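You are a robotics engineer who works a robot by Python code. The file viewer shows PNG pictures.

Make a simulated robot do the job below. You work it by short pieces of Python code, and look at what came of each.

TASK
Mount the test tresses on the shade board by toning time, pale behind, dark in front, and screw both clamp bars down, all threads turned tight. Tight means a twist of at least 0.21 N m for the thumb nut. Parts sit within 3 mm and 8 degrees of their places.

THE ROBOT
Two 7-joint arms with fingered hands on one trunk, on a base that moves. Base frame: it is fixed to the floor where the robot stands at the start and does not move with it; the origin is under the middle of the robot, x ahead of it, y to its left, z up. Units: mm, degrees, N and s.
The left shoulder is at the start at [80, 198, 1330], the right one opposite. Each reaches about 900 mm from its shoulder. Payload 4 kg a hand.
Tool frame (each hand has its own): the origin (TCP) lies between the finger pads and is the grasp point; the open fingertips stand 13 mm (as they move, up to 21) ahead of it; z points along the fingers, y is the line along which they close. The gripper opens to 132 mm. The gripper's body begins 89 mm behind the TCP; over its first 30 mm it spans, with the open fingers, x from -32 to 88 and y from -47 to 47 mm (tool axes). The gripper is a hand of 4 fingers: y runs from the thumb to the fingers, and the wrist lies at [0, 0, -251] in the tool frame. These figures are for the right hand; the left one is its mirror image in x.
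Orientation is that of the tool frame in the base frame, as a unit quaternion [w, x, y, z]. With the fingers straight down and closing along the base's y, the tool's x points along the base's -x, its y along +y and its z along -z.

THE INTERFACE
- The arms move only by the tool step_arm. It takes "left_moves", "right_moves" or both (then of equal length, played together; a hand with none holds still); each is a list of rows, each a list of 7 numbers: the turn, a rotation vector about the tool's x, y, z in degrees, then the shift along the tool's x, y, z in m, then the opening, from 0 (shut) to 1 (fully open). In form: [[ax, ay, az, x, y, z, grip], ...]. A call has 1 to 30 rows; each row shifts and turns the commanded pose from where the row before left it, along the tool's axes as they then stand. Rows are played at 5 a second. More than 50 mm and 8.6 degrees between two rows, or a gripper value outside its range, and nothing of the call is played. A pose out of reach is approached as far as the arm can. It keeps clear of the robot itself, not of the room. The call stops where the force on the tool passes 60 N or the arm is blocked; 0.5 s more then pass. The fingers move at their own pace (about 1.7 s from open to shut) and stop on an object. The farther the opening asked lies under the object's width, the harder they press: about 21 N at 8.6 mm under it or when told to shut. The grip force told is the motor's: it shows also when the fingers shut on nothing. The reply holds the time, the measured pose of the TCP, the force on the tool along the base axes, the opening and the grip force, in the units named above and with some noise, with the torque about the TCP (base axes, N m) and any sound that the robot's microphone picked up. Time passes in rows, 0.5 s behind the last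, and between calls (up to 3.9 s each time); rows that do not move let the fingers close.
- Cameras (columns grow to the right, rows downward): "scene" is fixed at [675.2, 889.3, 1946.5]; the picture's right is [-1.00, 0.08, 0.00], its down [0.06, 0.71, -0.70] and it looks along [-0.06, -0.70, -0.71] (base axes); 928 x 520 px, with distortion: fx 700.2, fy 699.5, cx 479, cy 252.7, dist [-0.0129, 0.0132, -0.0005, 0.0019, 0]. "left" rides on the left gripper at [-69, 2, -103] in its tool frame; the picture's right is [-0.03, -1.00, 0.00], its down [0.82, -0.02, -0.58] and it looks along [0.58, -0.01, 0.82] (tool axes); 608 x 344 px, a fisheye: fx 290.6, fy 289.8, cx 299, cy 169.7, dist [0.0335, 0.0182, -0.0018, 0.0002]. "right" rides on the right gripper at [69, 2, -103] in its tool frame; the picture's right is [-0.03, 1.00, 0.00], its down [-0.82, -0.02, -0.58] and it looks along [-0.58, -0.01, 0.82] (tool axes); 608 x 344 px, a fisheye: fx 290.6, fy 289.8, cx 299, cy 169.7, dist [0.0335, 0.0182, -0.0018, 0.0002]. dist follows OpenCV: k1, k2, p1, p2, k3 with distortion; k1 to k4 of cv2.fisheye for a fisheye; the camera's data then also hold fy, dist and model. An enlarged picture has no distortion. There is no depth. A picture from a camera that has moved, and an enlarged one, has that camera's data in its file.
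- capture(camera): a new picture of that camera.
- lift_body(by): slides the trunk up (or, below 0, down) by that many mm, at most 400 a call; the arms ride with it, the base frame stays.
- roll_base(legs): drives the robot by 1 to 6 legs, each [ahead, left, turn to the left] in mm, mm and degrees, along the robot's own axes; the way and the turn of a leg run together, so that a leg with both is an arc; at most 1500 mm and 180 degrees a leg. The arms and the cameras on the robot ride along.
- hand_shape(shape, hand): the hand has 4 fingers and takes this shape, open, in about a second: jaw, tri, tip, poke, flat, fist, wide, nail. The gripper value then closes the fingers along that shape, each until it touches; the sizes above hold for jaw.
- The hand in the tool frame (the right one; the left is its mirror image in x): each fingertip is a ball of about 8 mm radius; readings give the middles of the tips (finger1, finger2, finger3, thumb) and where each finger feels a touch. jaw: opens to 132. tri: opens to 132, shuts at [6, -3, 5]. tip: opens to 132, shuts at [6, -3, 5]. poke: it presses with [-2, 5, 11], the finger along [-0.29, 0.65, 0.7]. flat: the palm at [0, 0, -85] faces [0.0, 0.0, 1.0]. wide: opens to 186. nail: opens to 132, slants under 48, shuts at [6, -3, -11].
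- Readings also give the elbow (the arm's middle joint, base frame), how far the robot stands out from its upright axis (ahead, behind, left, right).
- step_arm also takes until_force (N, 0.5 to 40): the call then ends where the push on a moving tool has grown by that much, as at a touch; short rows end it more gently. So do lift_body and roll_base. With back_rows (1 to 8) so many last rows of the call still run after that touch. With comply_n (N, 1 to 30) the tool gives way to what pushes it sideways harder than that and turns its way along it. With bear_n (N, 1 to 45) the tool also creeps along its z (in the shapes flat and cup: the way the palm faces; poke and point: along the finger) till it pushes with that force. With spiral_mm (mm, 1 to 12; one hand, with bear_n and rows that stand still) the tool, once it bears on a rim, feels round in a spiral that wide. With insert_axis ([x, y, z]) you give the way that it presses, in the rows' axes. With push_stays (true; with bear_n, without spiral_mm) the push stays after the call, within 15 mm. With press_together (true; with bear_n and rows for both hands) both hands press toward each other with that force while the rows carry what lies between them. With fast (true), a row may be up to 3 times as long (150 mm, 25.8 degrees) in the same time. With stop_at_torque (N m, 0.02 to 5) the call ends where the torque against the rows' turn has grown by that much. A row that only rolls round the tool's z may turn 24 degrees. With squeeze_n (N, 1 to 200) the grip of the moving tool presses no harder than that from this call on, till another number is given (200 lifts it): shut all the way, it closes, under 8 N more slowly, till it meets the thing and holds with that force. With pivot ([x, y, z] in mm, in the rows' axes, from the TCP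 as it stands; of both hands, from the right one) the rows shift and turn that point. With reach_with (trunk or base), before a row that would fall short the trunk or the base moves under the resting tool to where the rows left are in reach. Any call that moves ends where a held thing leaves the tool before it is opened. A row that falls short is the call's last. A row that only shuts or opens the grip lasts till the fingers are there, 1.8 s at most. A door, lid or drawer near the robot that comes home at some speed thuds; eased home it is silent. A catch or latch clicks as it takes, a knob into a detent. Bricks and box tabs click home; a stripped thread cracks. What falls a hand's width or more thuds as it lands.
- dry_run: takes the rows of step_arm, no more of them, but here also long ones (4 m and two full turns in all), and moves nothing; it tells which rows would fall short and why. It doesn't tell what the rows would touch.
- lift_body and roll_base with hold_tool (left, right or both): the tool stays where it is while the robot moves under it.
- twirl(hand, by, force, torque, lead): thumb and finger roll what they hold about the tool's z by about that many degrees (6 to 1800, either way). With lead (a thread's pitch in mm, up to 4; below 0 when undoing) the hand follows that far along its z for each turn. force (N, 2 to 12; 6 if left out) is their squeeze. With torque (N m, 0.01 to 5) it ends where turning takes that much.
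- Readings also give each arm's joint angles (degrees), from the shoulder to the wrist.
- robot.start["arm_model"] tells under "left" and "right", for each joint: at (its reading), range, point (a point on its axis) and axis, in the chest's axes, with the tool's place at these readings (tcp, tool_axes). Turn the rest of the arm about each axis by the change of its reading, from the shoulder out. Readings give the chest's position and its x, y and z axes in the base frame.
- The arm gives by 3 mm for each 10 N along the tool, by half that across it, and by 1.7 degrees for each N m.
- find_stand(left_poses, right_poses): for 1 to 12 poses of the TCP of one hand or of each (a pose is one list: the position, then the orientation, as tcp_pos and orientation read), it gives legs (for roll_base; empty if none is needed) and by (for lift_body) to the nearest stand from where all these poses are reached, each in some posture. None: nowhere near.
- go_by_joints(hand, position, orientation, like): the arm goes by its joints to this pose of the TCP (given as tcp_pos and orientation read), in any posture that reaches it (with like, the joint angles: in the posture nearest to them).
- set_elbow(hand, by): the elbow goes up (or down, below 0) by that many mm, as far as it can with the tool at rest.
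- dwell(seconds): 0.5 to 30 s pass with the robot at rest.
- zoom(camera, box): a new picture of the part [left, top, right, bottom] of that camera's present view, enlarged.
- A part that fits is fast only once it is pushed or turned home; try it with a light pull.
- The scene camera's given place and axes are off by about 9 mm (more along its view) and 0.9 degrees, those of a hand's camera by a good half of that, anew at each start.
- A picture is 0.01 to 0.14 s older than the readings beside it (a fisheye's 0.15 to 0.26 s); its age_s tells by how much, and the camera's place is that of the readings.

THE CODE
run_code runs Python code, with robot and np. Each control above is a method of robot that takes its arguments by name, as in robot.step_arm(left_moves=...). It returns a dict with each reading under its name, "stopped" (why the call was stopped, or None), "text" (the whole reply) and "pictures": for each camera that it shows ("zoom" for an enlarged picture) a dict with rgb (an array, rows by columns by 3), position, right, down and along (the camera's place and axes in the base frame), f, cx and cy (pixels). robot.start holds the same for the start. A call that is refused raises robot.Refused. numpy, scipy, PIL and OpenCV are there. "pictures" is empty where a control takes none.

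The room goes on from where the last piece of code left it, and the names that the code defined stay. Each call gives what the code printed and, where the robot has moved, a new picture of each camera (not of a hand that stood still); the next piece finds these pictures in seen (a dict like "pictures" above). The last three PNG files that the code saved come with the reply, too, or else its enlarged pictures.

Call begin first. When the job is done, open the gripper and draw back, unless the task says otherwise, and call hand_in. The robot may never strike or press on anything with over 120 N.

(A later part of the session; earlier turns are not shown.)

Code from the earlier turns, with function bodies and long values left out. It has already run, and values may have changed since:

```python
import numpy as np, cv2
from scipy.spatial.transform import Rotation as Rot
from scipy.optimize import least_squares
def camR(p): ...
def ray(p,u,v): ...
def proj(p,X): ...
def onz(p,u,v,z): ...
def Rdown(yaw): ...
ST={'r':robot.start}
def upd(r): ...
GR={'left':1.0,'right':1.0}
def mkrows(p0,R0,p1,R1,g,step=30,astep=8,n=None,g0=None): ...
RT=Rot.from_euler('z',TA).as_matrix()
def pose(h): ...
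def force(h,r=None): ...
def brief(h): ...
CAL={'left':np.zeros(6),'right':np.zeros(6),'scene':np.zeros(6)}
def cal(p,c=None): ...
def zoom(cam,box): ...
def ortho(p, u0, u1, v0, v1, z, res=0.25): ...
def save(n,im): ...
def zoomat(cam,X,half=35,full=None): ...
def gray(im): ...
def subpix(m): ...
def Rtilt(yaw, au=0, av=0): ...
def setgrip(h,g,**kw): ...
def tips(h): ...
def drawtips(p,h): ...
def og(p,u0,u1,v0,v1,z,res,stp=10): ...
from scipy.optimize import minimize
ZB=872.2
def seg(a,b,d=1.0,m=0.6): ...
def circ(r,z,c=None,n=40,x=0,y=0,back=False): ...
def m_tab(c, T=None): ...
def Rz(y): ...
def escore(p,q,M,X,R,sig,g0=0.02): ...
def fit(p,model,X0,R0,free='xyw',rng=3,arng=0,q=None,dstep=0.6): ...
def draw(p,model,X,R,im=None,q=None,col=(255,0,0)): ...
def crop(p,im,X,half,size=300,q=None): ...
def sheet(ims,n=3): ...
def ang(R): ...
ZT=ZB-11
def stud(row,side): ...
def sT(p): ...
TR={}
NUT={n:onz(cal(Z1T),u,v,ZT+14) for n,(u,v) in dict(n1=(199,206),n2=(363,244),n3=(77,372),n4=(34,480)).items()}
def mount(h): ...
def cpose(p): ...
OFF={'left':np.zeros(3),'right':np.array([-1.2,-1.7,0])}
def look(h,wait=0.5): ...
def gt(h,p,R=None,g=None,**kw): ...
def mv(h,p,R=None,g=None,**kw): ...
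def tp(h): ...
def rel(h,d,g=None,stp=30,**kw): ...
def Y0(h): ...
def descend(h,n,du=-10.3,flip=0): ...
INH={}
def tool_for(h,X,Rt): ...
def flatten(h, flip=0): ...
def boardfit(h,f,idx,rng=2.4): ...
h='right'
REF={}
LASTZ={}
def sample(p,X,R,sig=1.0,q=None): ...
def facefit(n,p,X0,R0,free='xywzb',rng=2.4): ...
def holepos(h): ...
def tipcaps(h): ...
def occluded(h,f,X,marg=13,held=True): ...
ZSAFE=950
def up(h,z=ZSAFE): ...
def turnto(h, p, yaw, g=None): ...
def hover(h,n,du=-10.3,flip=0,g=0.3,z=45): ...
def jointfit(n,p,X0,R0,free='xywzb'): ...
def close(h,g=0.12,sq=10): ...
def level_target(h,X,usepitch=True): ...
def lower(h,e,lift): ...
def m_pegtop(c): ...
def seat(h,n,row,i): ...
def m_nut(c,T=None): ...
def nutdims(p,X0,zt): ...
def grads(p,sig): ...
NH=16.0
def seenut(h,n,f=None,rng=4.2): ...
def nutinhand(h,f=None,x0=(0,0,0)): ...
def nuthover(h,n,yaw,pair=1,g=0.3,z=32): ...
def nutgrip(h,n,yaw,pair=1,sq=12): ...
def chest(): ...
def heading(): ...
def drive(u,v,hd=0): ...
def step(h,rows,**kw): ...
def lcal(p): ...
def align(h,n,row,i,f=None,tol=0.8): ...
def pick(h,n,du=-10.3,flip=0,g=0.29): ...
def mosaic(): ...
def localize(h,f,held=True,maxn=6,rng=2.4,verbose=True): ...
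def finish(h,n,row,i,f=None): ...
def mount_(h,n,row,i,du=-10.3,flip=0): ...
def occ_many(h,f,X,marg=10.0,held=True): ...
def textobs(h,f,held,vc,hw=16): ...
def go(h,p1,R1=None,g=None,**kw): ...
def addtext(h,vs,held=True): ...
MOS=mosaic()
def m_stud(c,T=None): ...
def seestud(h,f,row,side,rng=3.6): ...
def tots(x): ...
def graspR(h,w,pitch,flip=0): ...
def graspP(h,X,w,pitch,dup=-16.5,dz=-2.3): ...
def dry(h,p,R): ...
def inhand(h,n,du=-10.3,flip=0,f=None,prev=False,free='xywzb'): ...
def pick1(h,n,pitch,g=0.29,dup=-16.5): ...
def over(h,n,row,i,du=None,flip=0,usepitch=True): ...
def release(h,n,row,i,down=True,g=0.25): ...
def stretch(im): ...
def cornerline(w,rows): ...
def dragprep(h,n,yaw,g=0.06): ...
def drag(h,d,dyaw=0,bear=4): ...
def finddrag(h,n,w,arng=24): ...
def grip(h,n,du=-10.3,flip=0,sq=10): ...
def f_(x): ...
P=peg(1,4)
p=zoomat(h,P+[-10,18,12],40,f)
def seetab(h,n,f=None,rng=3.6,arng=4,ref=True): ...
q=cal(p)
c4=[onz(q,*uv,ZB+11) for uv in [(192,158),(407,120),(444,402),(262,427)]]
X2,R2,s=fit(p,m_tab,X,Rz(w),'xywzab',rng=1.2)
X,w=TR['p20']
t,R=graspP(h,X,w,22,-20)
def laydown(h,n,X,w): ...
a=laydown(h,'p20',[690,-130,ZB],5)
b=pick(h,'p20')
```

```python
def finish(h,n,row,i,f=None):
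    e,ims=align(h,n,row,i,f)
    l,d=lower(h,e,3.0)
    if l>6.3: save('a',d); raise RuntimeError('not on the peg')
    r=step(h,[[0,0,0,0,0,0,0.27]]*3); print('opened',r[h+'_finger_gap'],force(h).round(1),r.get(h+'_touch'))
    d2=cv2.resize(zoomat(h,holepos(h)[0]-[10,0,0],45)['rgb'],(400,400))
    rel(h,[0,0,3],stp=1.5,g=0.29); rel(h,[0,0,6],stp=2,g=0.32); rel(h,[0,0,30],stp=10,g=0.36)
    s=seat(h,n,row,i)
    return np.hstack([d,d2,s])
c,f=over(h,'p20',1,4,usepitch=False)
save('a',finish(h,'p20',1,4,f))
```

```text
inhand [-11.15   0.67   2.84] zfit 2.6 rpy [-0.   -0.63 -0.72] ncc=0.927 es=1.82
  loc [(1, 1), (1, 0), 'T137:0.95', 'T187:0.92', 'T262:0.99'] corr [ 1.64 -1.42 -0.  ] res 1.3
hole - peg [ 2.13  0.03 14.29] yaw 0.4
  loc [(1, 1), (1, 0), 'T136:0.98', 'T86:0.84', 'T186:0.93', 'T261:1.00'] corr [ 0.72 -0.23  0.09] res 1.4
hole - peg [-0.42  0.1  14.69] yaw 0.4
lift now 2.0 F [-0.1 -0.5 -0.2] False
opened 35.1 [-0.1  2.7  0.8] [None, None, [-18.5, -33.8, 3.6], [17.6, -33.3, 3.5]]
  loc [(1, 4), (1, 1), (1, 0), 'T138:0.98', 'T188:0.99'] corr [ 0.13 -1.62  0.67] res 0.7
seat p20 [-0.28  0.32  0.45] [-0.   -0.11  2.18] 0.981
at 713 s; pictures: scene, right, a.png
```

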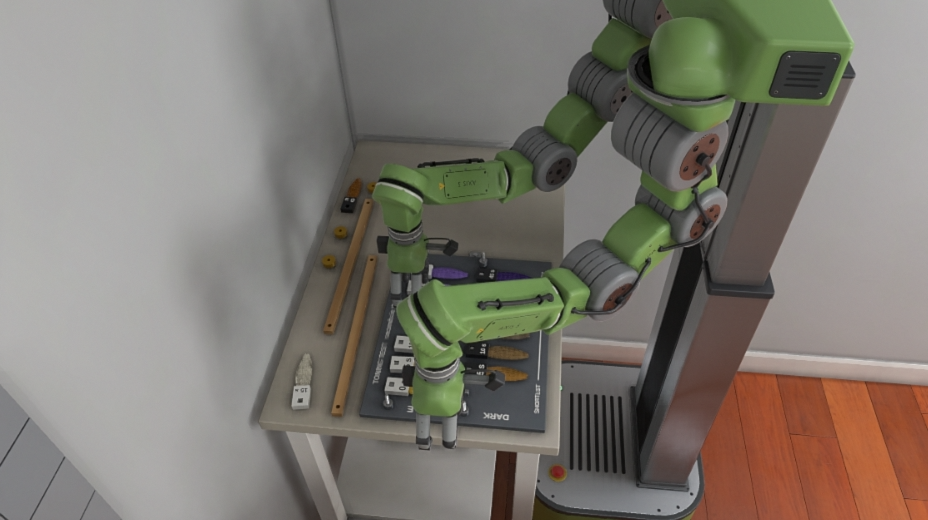

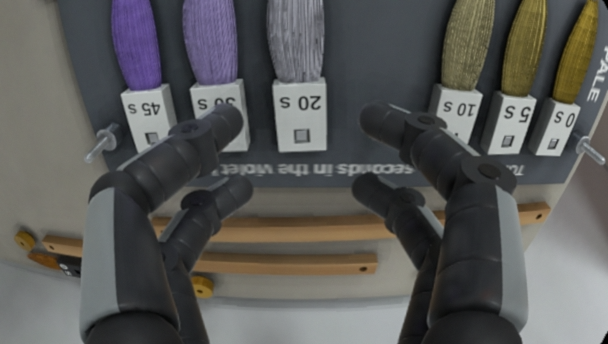

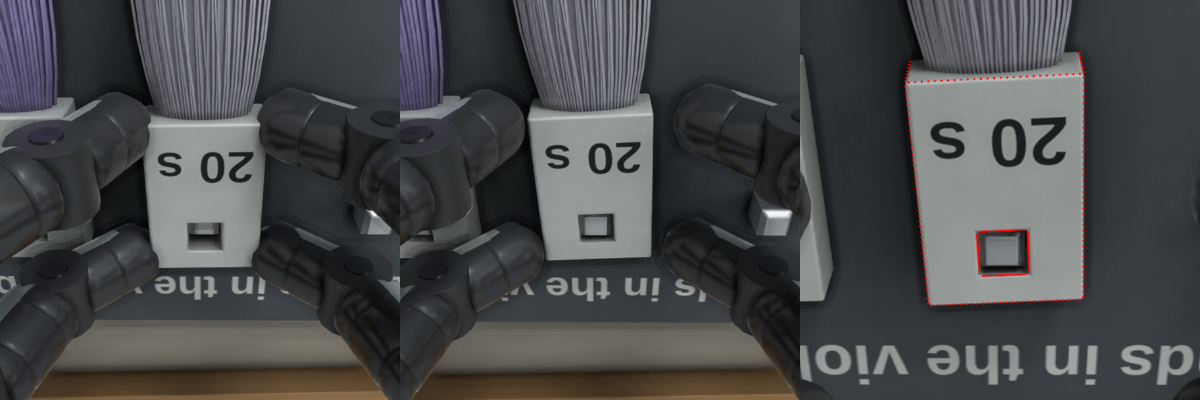

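```python
up(h); gt(h,[650,-200,ZSAFE+10],Rdown(0))
h='left'
lviews=[]
FL=[np.array([767.5,200,ZB]),np.array([768.5,285,ZB]),np.array([767,130,ZB])]
gt(h,[660,400,985],Rdown(180),g=1.0)
for (u,v,z,yaw,au,av) in [(720,245,950,180,0,0),(700,220,990,180,0,0),(730,240,950,180,20,0),(760,215,950,240,0,0),(770,220,950,270,0,0),(775,215,980,300,0,0),(745,245,960,200,8,-15),(760,260,950,120,0,0),(770,260,950,90,0,0),(780,270,980,60,0,0),(750,245,960,160,8,15)]:
    go(h,[u,v,z],Rtilt(yaw,au,av)); f=look(h,0.8); lviews.append((f,[zoomat(h,X,40,f) for X in FL])); print(u,v,z,yaw,OFF[h],ST['r']['left_joint angles'][6])
save('a',sheet([og(zs[0],750,785,170,230,ZB,0.25) if zs[0] else np.zeros((140,240,3),np.uint8) for f,zs in lviews],4))
```

```text
720 245 950 180 [ 0.62  0.2  -0.26] 16.0
700 220 990 180 [0.37 1.47 0.35] 13.9
730 240 950 180 [-0.84 -0.09 -0.39] 43.3
760 215 950 240 [-0.9  -0.7   0.66] 83.4
770 220 950 270 [-0.13 -0.03  1.28] 113.5
775 215 980 300 [-0.76 -1.11  0.42] 138.0
745 245 960 200 [-0.25 -0.46  0.31] 47.3
760 260 950 120 [-0.29 -1.04 -1.58] -28.7
770 260 950 90 [-1.98  0.37  0.73] -56.5
780 270 980 60 [-0.85  0.46  0.9 ] -89.9
750 245 960 160 [-0.93  0.83  2.3 ] 18.5
at 746 s; pictures: scene, right, left, a.png
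```

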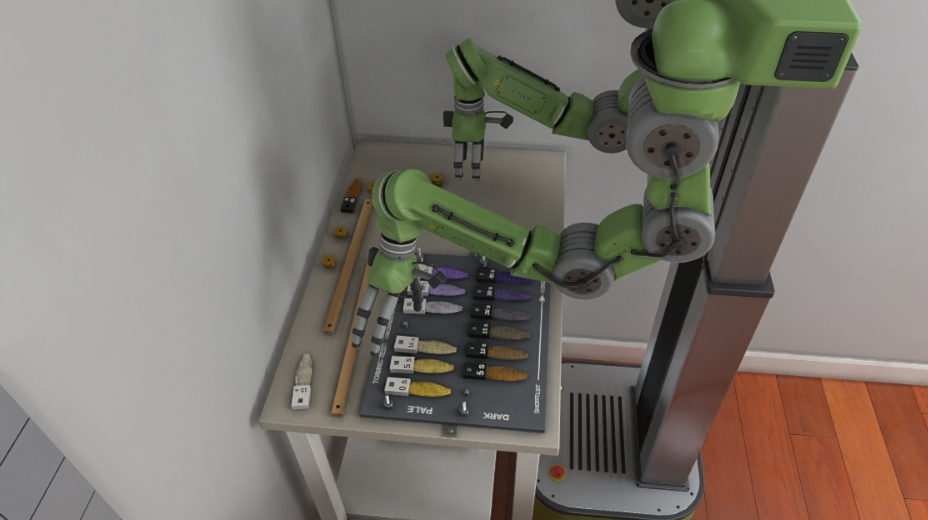

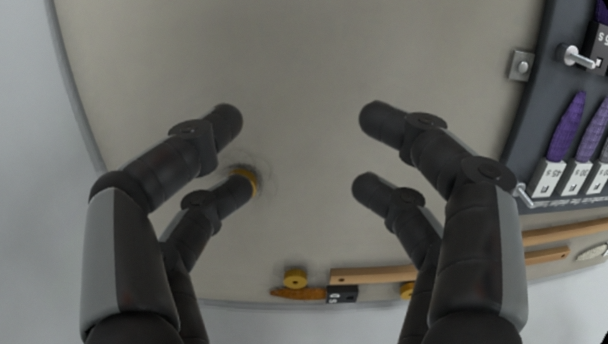

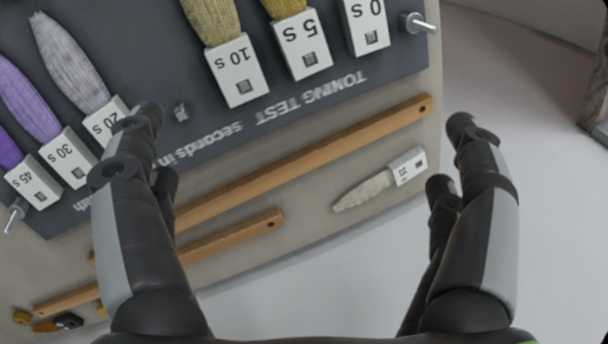

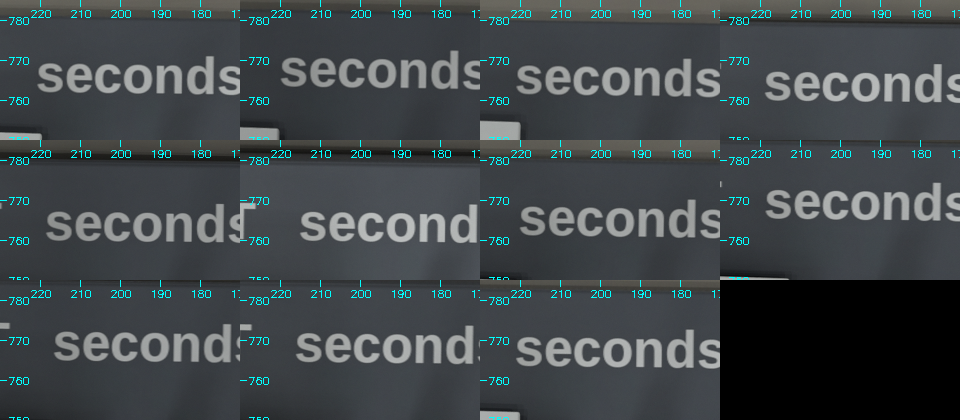

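```python
lo=[]
for vi,(f,zs) in enumerate(lviews):
    for X,p in zip(FL,zs):
        if p is None: continue
        X=np.round(X*[1,1,0])+[0,0,ZB]
        T=MOS[int((783-X[0]-6)*8):int((783-X[0]+6)*8),int((345-X[1]-16)*8):int((345-X[1]+16)*8)]
        im=gray(ortho(cal(p),X[0]-16,X[0]+16,X[1]-26,X[1]+26,ZB,0.125))
        i,j,s=subpix(cv2.matchTemplate(im,T,cv2.TM_CCOEFF_NORMED))
        if s>0.85: lo.append((vi,p,proj(cal(p),X+[10-i/8,10-j/8,0])[0],X))
print(len(lo))
def res(x):
    out=[]
    for vi,p,uv,X in lo:
        o,d=ray(cal(p,x[:6]),*uv); e=X-o-x[6:9]-x[9+3*vi:12+3*vi]; out.append((e-d*(e@d))/0.25)
    return np.r_[np.array(out).ravel(),x[:3]/4,x[3:6]/0.5,x[6:9]/1.0,x[9:]/0.6]
o=least_squares(res,np.zeros(9+3*len(lviews)),loss='soft_l1'); print(o.x[:6],o.x[6:9],np.abs(o.x[9:]).max(),np.abs(o.fun[:3*len(lo)]).max())
CAL['left']=o.x[:6]
gt(h,[720,245,950],Rdown(180),g=0.22); setgrip(h,0.22); f=look(h); localize(h,f,held=False)
save('a',drawtips(zoom('left',[190,50,410,270]),'left')); print(tips(h))
```

```text
27
[-2.95  2.6  -5.27 -0.23  0.02 -0.19] [ 0.73 -3.07  0.41] 1.3172804785598573 0.8073056108236472
  loc [(1, 4), (1, 5), (1, 6), 'T245:1.00', 'T195:1.00'] corr [ 0.91 -2.31 -0.42] res 1.4
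[[-17.9  17.1   4. ]
 [ 18.7  17.3   3.6]
 [ 18.6 -17.1   3.4]
 [-17.8 -22.7   4.7]]
at 748 s; pictures: scene, left, a.png
```

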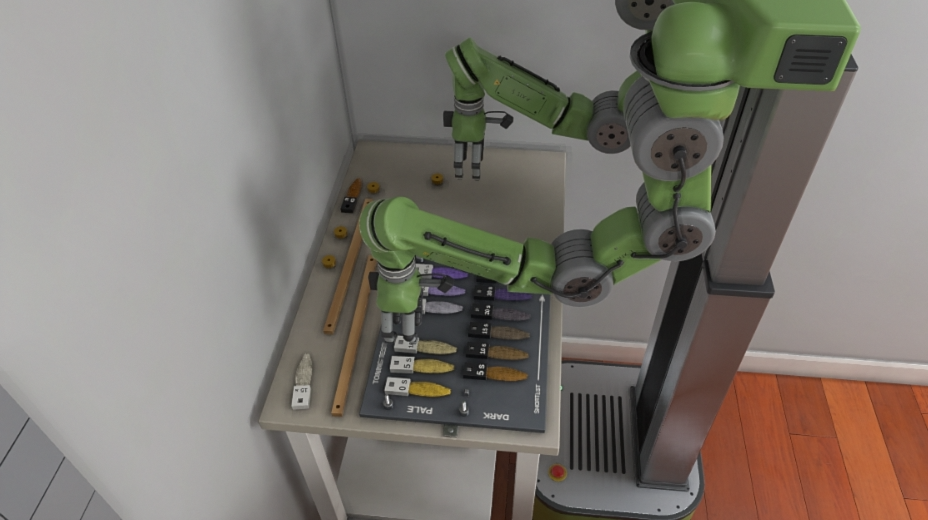

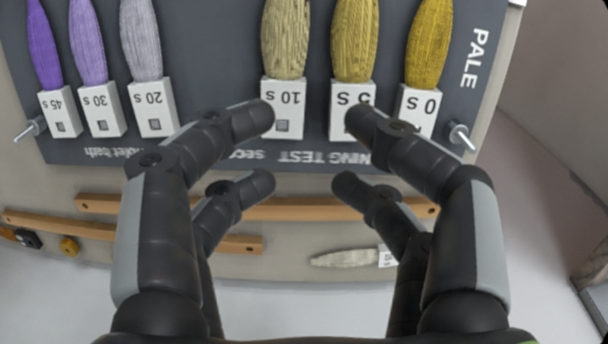

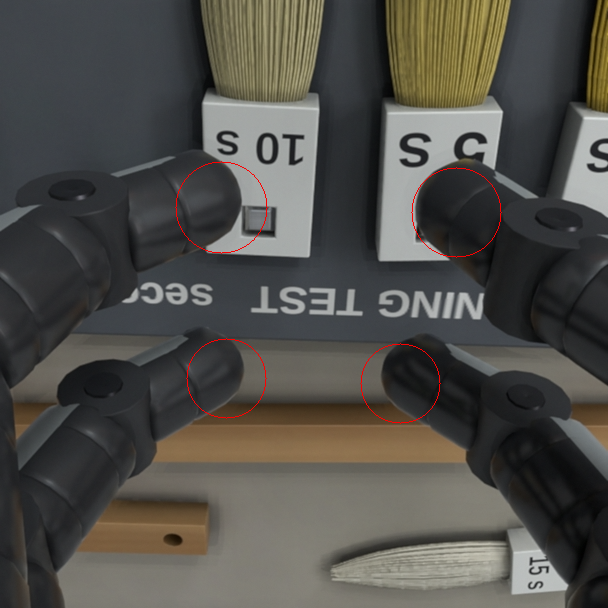

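```python
ims=[]
for g in (0.22,0.3):
    step(h,[[0,0,0,0,0,0,g]]*3); r=upd(robot.dwell(seconds=1)); print(r['left_finger_gap'],tips(h).tolist())
    ims.append(drawtips(zoom('left',[190,50,410,270]),'left'))
save('a',np.hstack(ims))
```

```text
29.4 [[-18.4, 21.6, 4.5], [18.0, 21.7, 4.9], [18.2, -21.9, 5.5], [-17.8, -22.7, 4.7]]
40.5 [[-18.3, 28.4, 5.2], [17.9, 28.2, 4.6], [17.4, -28.2, 4.8], [-18.3, -28.0, 4.7]]
at 752 s; pictures: scene, left, a.png
```

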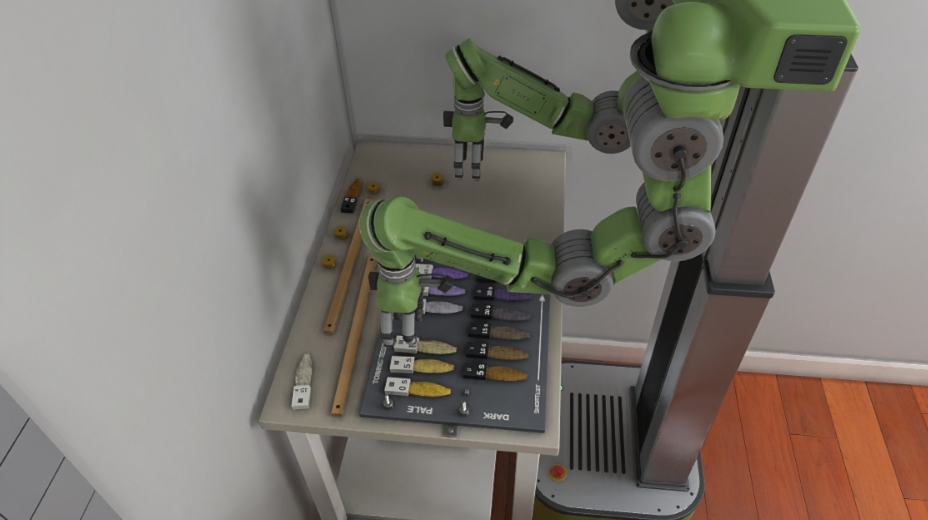

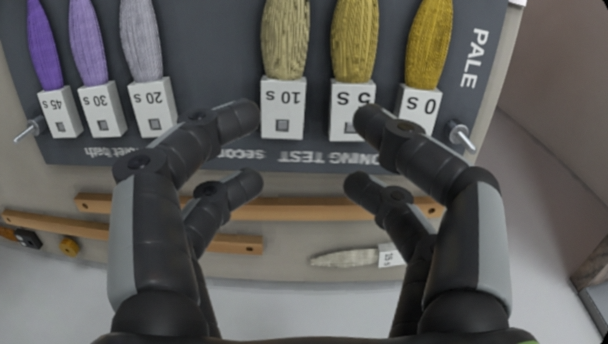

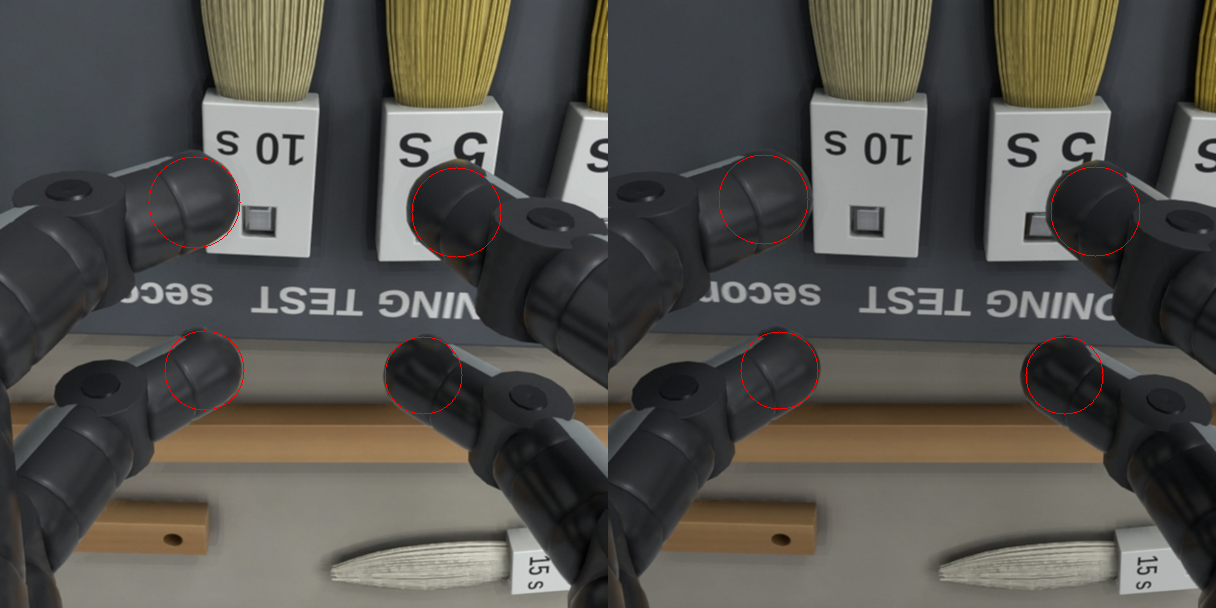

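```python
seetab.__defaults__=(None,6.0,4,True)
gt(h,[800,320,ZSAFE],Rdown(230),g=0.29)
def inhand(h,n,du=-10.3,flip=0,f=None,prev=False,free='xywzb'):
    f=f or look(h); t,R=cpose(f)
    if prev: xl,Rl=INH[h]
    else:
        Rl=Rdown(Y0(h)+flip).T; xl=Rl@np.array([-du,0,-3.0])
    X0=t+R@xl; R0=R@Rl
    p=zoomat(h,X0-R0[:,0]*10,34,f); LASTZ[h]=p
    X,Rr,s=facefit(n,p,X0,R0,'xywz')
    X,Rr,s,es=jointfit(n,p,X,Rr,free)
    x=R.T@(X-t); c=mount(h); zf=x[2]; zb=0.4*zf+0.6*xl[2]; x=c+(x-c)*(zb-c[2])/(zf-c[2])
    INH[h]=(x,R.T@Rr)
    print('inhand',x,'zfit %.1f'%zf,'rpy',Rot.from_matrix(Rdown(Y0(h)+flip)@INH[h][1]).as_euler('xyz',degrees=True),'ncc=%.3f es=%.2f'%(s,es))
    return crop(p,draw(p,m_tab,X,Rr),X-Rr[:,0]*10,34,400)
a=hover(h,'p15',g=0.29); print(ST['r']['left_joint angles'])
b=grip(h,'p15'); save('a',np.hstack([a,b]))
```

```text
p15 [892.38 362.68 872.2 ] 99.7 s=2.27 free z: [892.42 362.53 872.48] 2.28 off [-0.01 -1.09  1.33]
[13.9, 47.7, -2.7, 50.1, 140.9, 116.9, 136.7]
touch [896.01 352.87 876.23] [-0.5 -0.2  0.8] True
centre err [-1.65 -0.27] ncc 0.98
centre err [-0.66 -0.13] ncc 0.98
closed 26.6 10.0 [[-18.4, 13.7, 3.4], [17.8, 14.2, 3.7], [17.9, -14.3, 5.2], [-18.7, -15.1, 6.2]]
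inhand [11.01 -0.25  2.73] zfit 2.3 rpy [0.   0.2  0.59] ncc=0.927 es=1.52
at 767 s; pictures: scene, left, a.png
```

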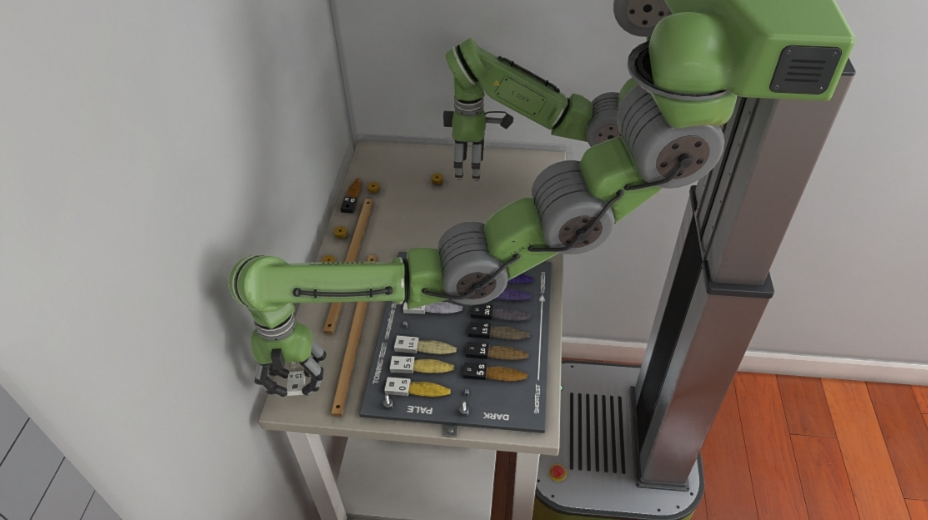

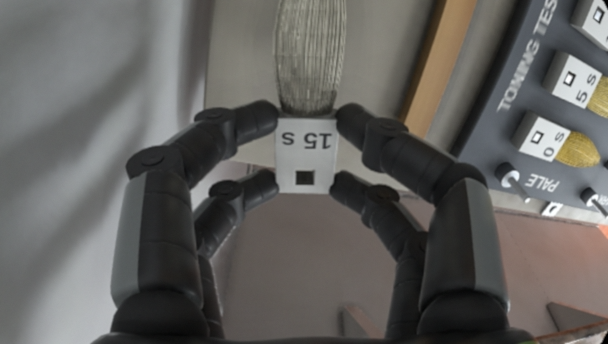

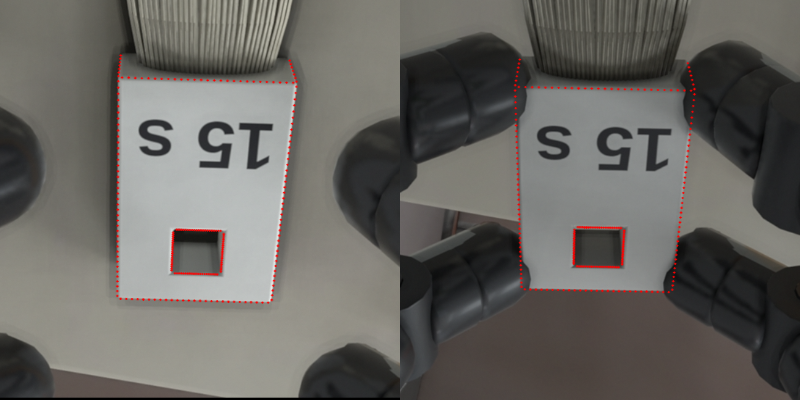

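```python
BOFF={'left':np.array([0.7,-2.8,0.2]),'right':np.array([0.8,-0.4,0]),'scene':np.zeros(3)}
def cal(p,c=None):
    c=CAL[p['cam']] if c is None else c
    Rt=p['tool'][1] if 'tool' in p else np.eye(3)
    D=Rot.from_rotvec(Rt@np.radians(c[3:6])).as_matrix()
    q={k:v for k,v in p.items() if isinstance(k,str)}; q['position']=p['position']+Rt@c[:3]+p.get('boff',0)
    U,_,Vt=np.linalg.svd(camR(p)); M=U@Vt
    q['right'],q['down'],q['along']=M@D.T
    return q
def toT(p,cam):
    q=dict(p)
    for k in ('position','right','down','along'): q[k]=RT.T@np.array(p[k],float)
    q['cam']=cam; q['boff']=BOFF[cam].copy()
    if cam!='scene': q['tool']=pose(cam)
    return q
def finish(h,n,row,i,f=None,lift=3.8):
    e,ims=align(h,n,row,i,f)
    l,d=lower(h,e,lift)
    if l>lift+1.0 and l<7 and not ST['r']['stopped']: rel(h,[0,0,-(l-lift)],stp=0.75,until_force=3)
    if l>6.5: save('a',d); raise RuntimeError('not on the peg')
    r=step(h,[[0,0,0,0,0,0,0.26]]*4); print('opened',r[h+'_finger_gap'],force(h).round(1),r.get(h+'_touch'))
    d2=cv2.resize(zoomat(h,holepos(h)[0]-[10,0,0],45)['rgb'],(400,400))
    rel(h,[0,0,3],stp=1.5,g=0.285); rel(h,[0,0,6],stp=2,g=0.32); rel(h,[0,0,30],stp=10,g=0.36)
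    s=seat(h,n,row,i)
    return np.hstack([d,d2,s])
look(h); up(h); gt(h,[790,270,ZSAFE],Rdown(230))
c,f=over(h,'p15',1,3,usepitch=False)
save('a',finish(h,'p15',1,3,f))
```

```text
inhand [11.13  0.23  2.77] zfit 2.8 rpy [0.   0.73 0.28] ncc=0.912 es=1.82
  drop T308:0.82 10.0
  loc [(1, 0), (1, 6), 'T183:0.98', 'T133:0.95', 'T233:0.98', 'T58:0.99'] corr [ 0.43 -0.97  0.28] res 1.4
hole - peg [-1.65 -0.31 13.06] yaw -0.3
  drop T308:0.80 12.0
  loc [(1, 0), (1, 6), 'T183:0.97', 'T133:0.97', 'T233:0.97', 'T58:0.99'] corr [0.21 0.47 0.25] res 1.7
hole - peg [-0.63  0.44 12.92] yaw -0.3
lift now 5.0 F [ 0.7 -0.1 -0.6] False
opened 32.7 [-0.8  1.8  4.1] [[-18.3, 33.6, 6.1], [19.0, 32.4, 6.5], [17.8, -32.5, 6.2], None]
  loc [(1, 3), (1, 0), (1, 6), 'T183:0.99', 'T133:0.99'] corr [-0.23 -0.04 -0.7 ] res 0.9
seat p15 [-0.39 -0.04  0.91] [-0.    0.48 -1.29] 0.969
at 785 s; pictures: scene, left, a.png
```

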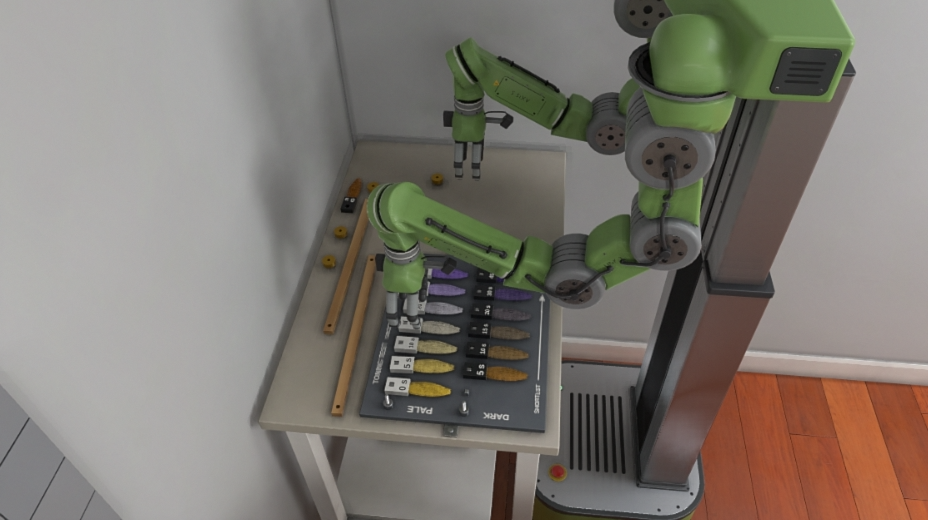

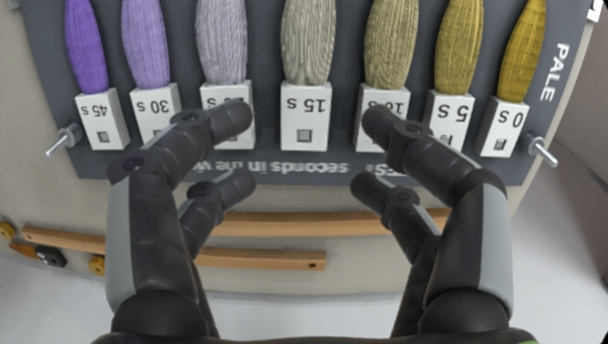

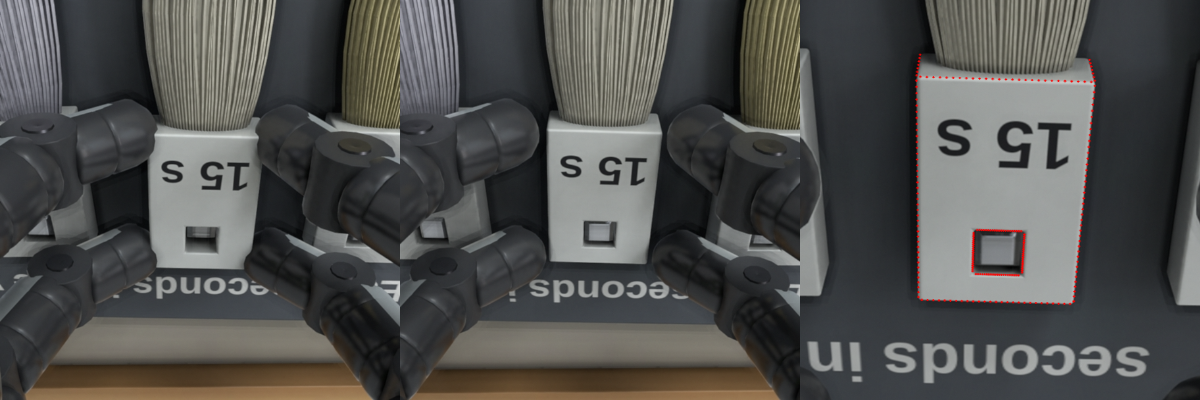

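```python
BAR=dict(w=18.,h=9.,r=3.6,e=12.,L=350.)
def m_barend(c,T=None,ln=45):
    # origin: hole centre on top; +x toward the near end, the bar runs to -x
    T=T or BAR; y=T['w']/2; e=T['e']; H=T['h']
    out=[circ(T['r'],0,n=50),seg((e,-y,0),(e,y,0),0.7),seg((-ln,y,0),(e,y,0),1.2),seg((-ln,-y,0),(e,-y,0),1.2)]
    for s in (-1,1):
        if s*c[1]>y: out.append(seg((-ln,s*y,-H),(e,s*y,-H),1.2))
        if s*c[1]>y or c[0]>e: out.append(seg((e,s*y,-H),(e,s*y,0),0.7))
    if c[0]>e: out.append(seg((e,-y,-H),(e,y,-H),0.7))
    return np.vstack(out)
BE={('b2','L'):np.array([881,193,ZT+9]),('b2','R'):np.array([878,-157,ZT+9]),('b1','L'):np.array([825,365,ZT+9]),('b1','R'):np.array([834,15,ZT+9])}
def bardir(b,side):
    d=BE[(b,'L')]-BE[(b,'R')]; return np.degrees(np.arctan2(d[1],d[0]))+(0 if side=='L' else 180)
def seebar(h,b,side,f=None,rng=6,free='xyw',q=None):
    f=f or look(h); X0=BE[(b,side)]; R0=Rz(bardir(b,side)); p=zoomat(h,X0-R0[:,0]*12,36,f)
    X,R,s=fit(p,m_barend,X0,R0,free,rng=rng); print(b,side,X,'%.2f s=%.2f'%(ang(R),s)); BE[(b,side)]=X
    return crop(p,draw(p,m_barend,X,R),X-R[:,0]*10,34,400),(p,X,R)
gt(h,[850,180,925],Rdown(180),g=0.8); a,s1=seebar(h,'b2','L')
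gt(h,[800,345,925],Rdown(180)); b,s2=seebar(h,'b1','L')
gt(h,[815,345,925],Rdown(270)); c,s3=seebar(h,'b1','L')
save('a',np.hstack([a,b,c]))
```

```text
b2 L [883.55 194.13 870.2 ] 89.24 s=1.33
b1 L [823.93 367.99 870.2 ] 91.65 s=1.41
b1 L [824.21 366.38 870.2 ] 91.66 s=1.78
at 792 s; pictures: scene, left, a.png
```

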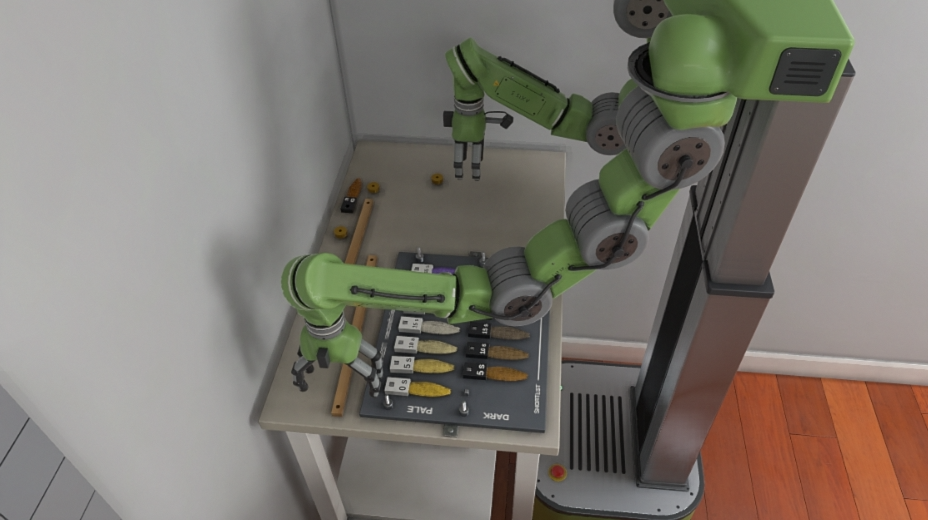

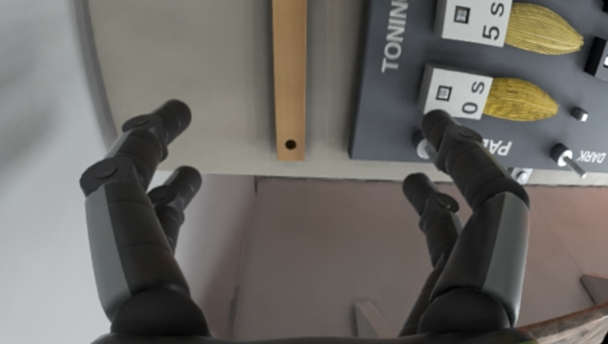

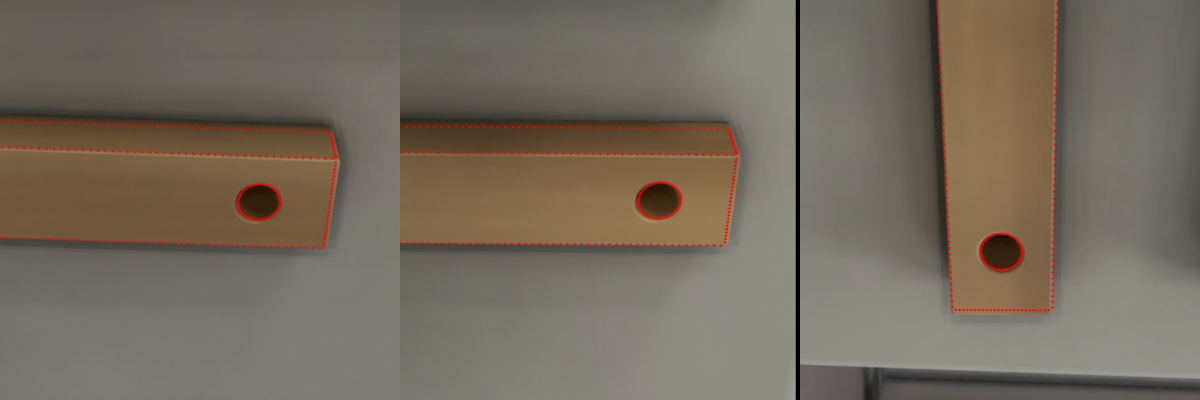

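```python
keys=['w','h','r','e']
def totb(x):
    T=dict(zip(keys,x[:4])); s=0
    for k,(p,X,R) in enumerate((s1,s2,s3)):
        q=cal(p); X=X+[x[4+2*k],x[5+2*k],x[1]-9]; s-=escore(p,q,m_barend(R.T@(q['position']-X),T),X,R,1.5)
    return s/3
x=np.r_[18,10,3.6,12.5,np.zeros(6)]
for _ in range(3): o=minimize(totb,x,method='Nelder-Mead',options=dict(initial_simplex=np.vstack([x,x+np.eye(10)*0.4]),xatol=0.02,fatol=1e-4)); x=o.x
print(o.x,o.fun)
BAR.update(h=10.,e=12.7,r=3.65)
for k in BE: BE[k][2]=ZT+10
def baru(b,v):
    A,B=BE[(b,'L')],BE[(b,'R')]; return B[0]+(A[0]-B[0])*(v-B[1])/(A[1]-B[1])
BE[('b2','R')]=BE[('b2','L')]-350*Rz(89.24)[:,0]; BE[('b1','R')]=BE[('b1','L')]-350*Rz(91.66)[:,0]
up(h); gt(h,[baru('b2',150),150,ZSAFE],Rdown(269.3),g=0.22); gt(h,[baru('b2',150),150,ZT+40]); setgrip(h,0.22)
im,_=seebar(h,'b2','L'); 
gt(h,[baru('b2',150),150,ZT+20],stp=10); r=rel(h,[0,0,-9],stp=1.5,until_force=2.5); rel(h,[0,0,-0.8])
save('a',np.hstack([im,cv2.resize(zoom(h,[210,70,400,260])['rgb'],(400,400))])); print(tp(h))
```

```text
[18.05  9.8   3.66 12.95 -0.46 -0.43 -0.44 -0.48  0.03 -0.45] -1.6425145618771513
b2 L [883.38 193.43 871.2 ] 89.25 s=1.90
left p [881.01 154.37 873.9 ] yaw -90.5 z [-0.001, -0.002, -1.0] F [0.6 0.5 1.2] T [-0.   -0.03 -0.01] gap 29.2 gf 0.0 stop stopped in row 6 (left hand): the force on the tool changed by as much as was asked; the commanded pose now lies on the row's line, as far along as the tool got
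   > stopped in row 6 (left hand): the force on the tool changed by as much as was asked; the commanded pose now lies on the row's line, as far along as the tool got
[881.96 151.98 873.11]
at 800 s; pictures: scene, left, a.png
```

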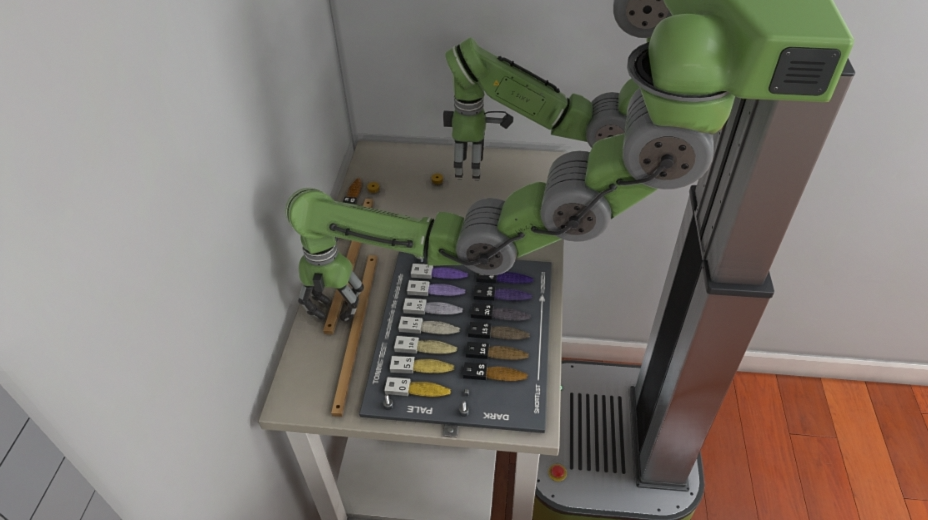

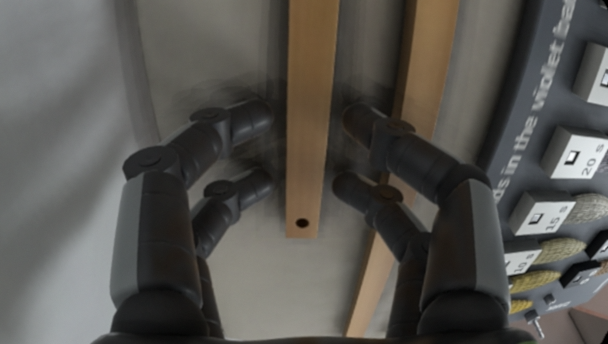

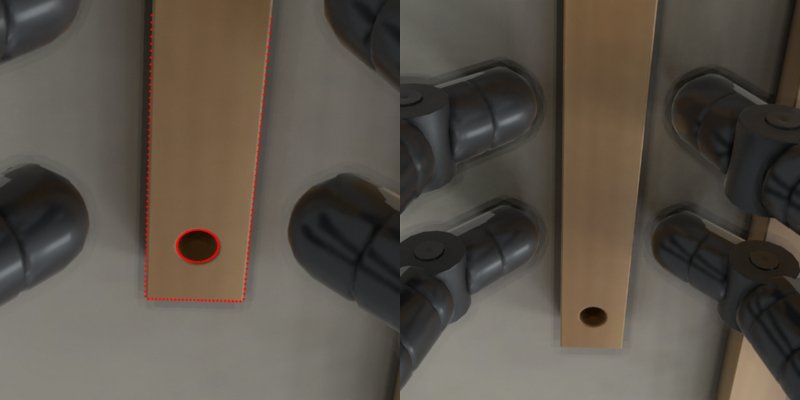

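```python
close(h,g=0.06,sq=10)
r=rel(h,[0,0,1.5]); r=rel(h,[2,130,0],stp=5,until_force=6,verbose=True)
r=rel(h,[0,0,-3],stp=1,until_force=2.5)
step(h,[[0,0,0,0,0,0,0.23]]*3); rel(h,[0,0,12],stp=6); rel(h,[0,0,20])
for s in 'LR': BE[('b2',s)]=BE[('b2',s)]+[2,130,0]
im,_=seebar(h,'b2','L'); save('a',im)
up(h,980); gt(h,[720,400,990],Rdown(200),g=0.3); gt(h,[625,470,1000],Rdown(180))
```

```text
closed 17.1 10.2 [[-18.8, 9.3, 4.3], [18.5, 9.6, 3.6], [17.1, -8.9, 4.8], [-17.8, -9.0, 4.3]]
left p [881.16 282.61 874.7 ] yaw -90.5 z [0.0, 0.0, -1.0] F [-0.3  0.   0.1] T [-0.02  0.02  0.04] gap 16.8 gf 10.1 stop None
   > left_touch: [[-17.8, 9.5, 4.8], [17.8, 9.3, 3.7], [17.9, -9.2, 4.2], [-18.1, -9.4, 3.4]]
b2 L [882.91 324.16 871.2 ] 88.77 s=1.79
at 819 s; pictures: scene, left, a.png
```

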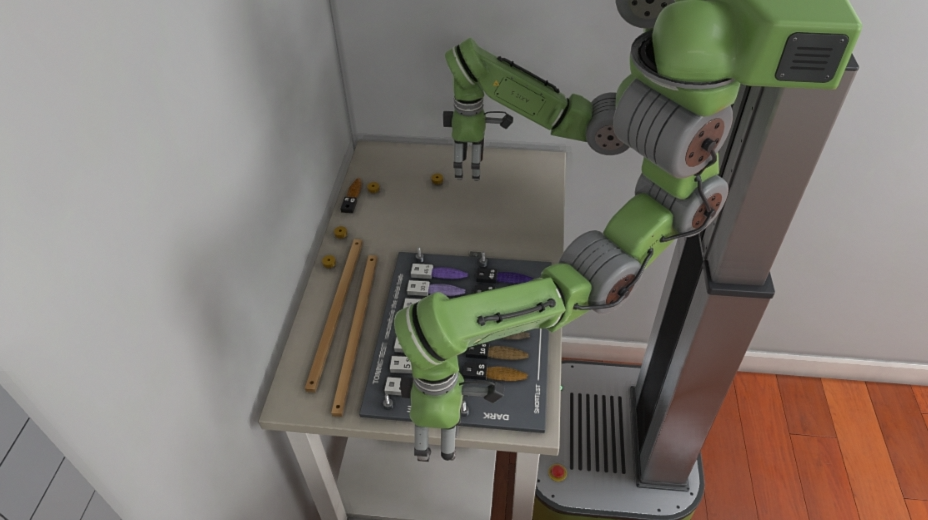

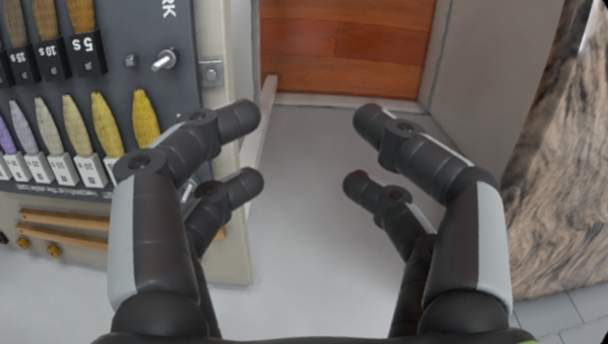

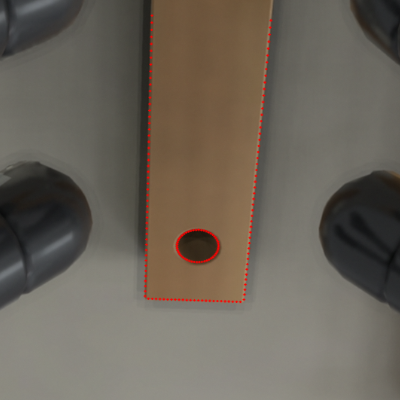

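```python
h='right'
BE[('b2','R')]=BE[('b2','L')]-350*Rz(88.9)[:,0]
def nutdown(h,n,X,yaw,pair):
    R=Rdown(yaw); X=np.array(X,float); t=X-R@INH[h][0]
    up(h); turnto(h,[t[0],t[1],ZSAFE],yaw); gt(h,t+[0,0,6],R,stp=15)
    r=step(h,mkrows(*pose(h),pose(h)[0]+[0,0,-9],pose(h)[1],GR[h],1.5),until_force=2.5); print('down',tp(h)-t,bool(r['stopped']))
    step(h,[[0,0,0,0,0,0,0.3]]*3); rel(h,[0,0,12],stp=6); rel(h,[0,0,24]); NUT[n]=X; return seenut(h,n)
for n in ('n1','n3','n4'): NUT[n][2]=ZT+NH
look(h)
a=nuthover(h,'n1',0,pair=-1); b=nutgrip(h,'n1',0,pair=-1); save('a',np.hstack([a,b]))
```

```text
n1 [ 874.   -210.41  877.2 ] 1.99 [ 874.66 -210.43  876.13] 2.07
n1 [ 874.91 -210.8   877.2 ] 2.09 [ 875.37 -210.79  876.61] 2.12
centre err [0.71 1.86 0.22]
19.2 11.9 [None, [-20.5, 13.9, 5.2], [-19.8, -12.0, 4.7], None]
nut in hand [-21.26   0.72   0.78] 1.58 | free [-21.16   0.74   0.65] [-0.48  0.29 -0.  ] 1.58
at 834 s; pictures: scene, right, a.png
```

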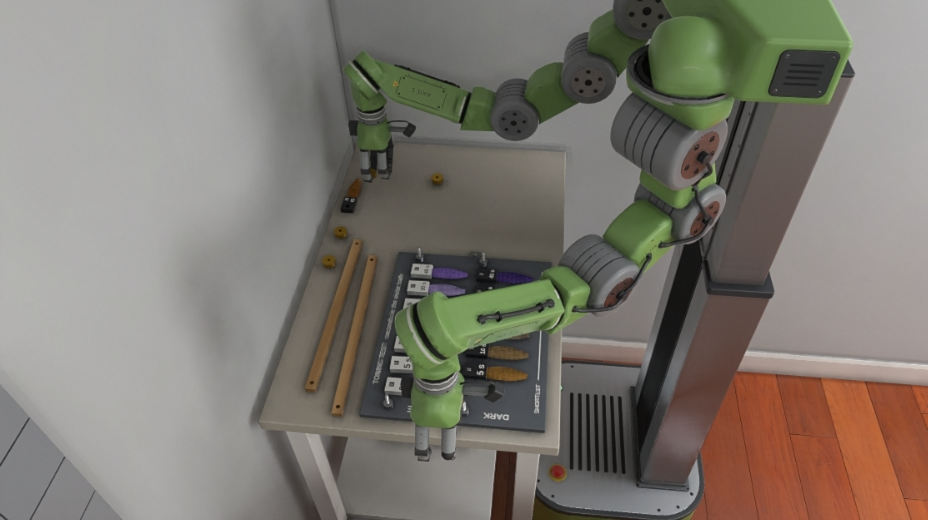

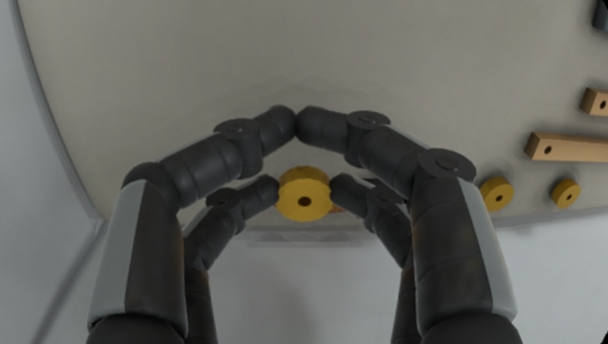

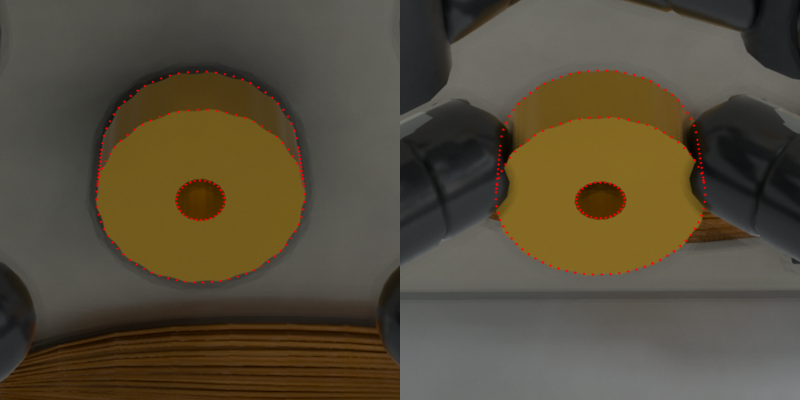

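```python
a=nutdown(h,'n1',[680,-80,ZT+NH],0,-1)
up(h); gt(h,[840,-150,ZSAFE],Rdown(-2),g=0.45)
b=dragprep(h,'d0',-2)
drag(h,[-62,-4],0)
c=finddrag(h,'d0',100); save('a',np.hstack([a,b,c]))
```

```text
down [-1.11  0.49 -2.6 ] False
n1 [677.59 -81.73 877.2 ] 2.15 [677.43 -81.73 877.48] 2.17
d0 [ 922.24 -140.6   872.2 ] 88.6 s=1.94 free z: [ 922.6  -140.61  871.53] 1.97 off [-0.87 -2.18  2.44]
touch [ 904.32 -150.21  888.84] [-0.1 -0.2  1.3] [None, [-23.3, 10.0, 13.7], [-16.6, -10.0, 14.1], None]
right p [ 843.83 -152.17  885.2 ] yaw -1.8 z [0.006, -0.002, -1.0] F [0.3 0.9 2.9] T [ 0.04 -0.1   0.  ] gap 9.4 gf 0.1 stop None
   > right_touch: [-, [-21.4, 10.1, 14.3], [-18.2, -10.9, 14.0], -]
d0 [ 860.5  -146.15  872.2 ] 90.7 s=1.57 free z: [ 861.26 -146.15  870.77] 1.67 off [-0.84 -3.8   0.55]
at 862 s; pictures: scene, right, a.png
```

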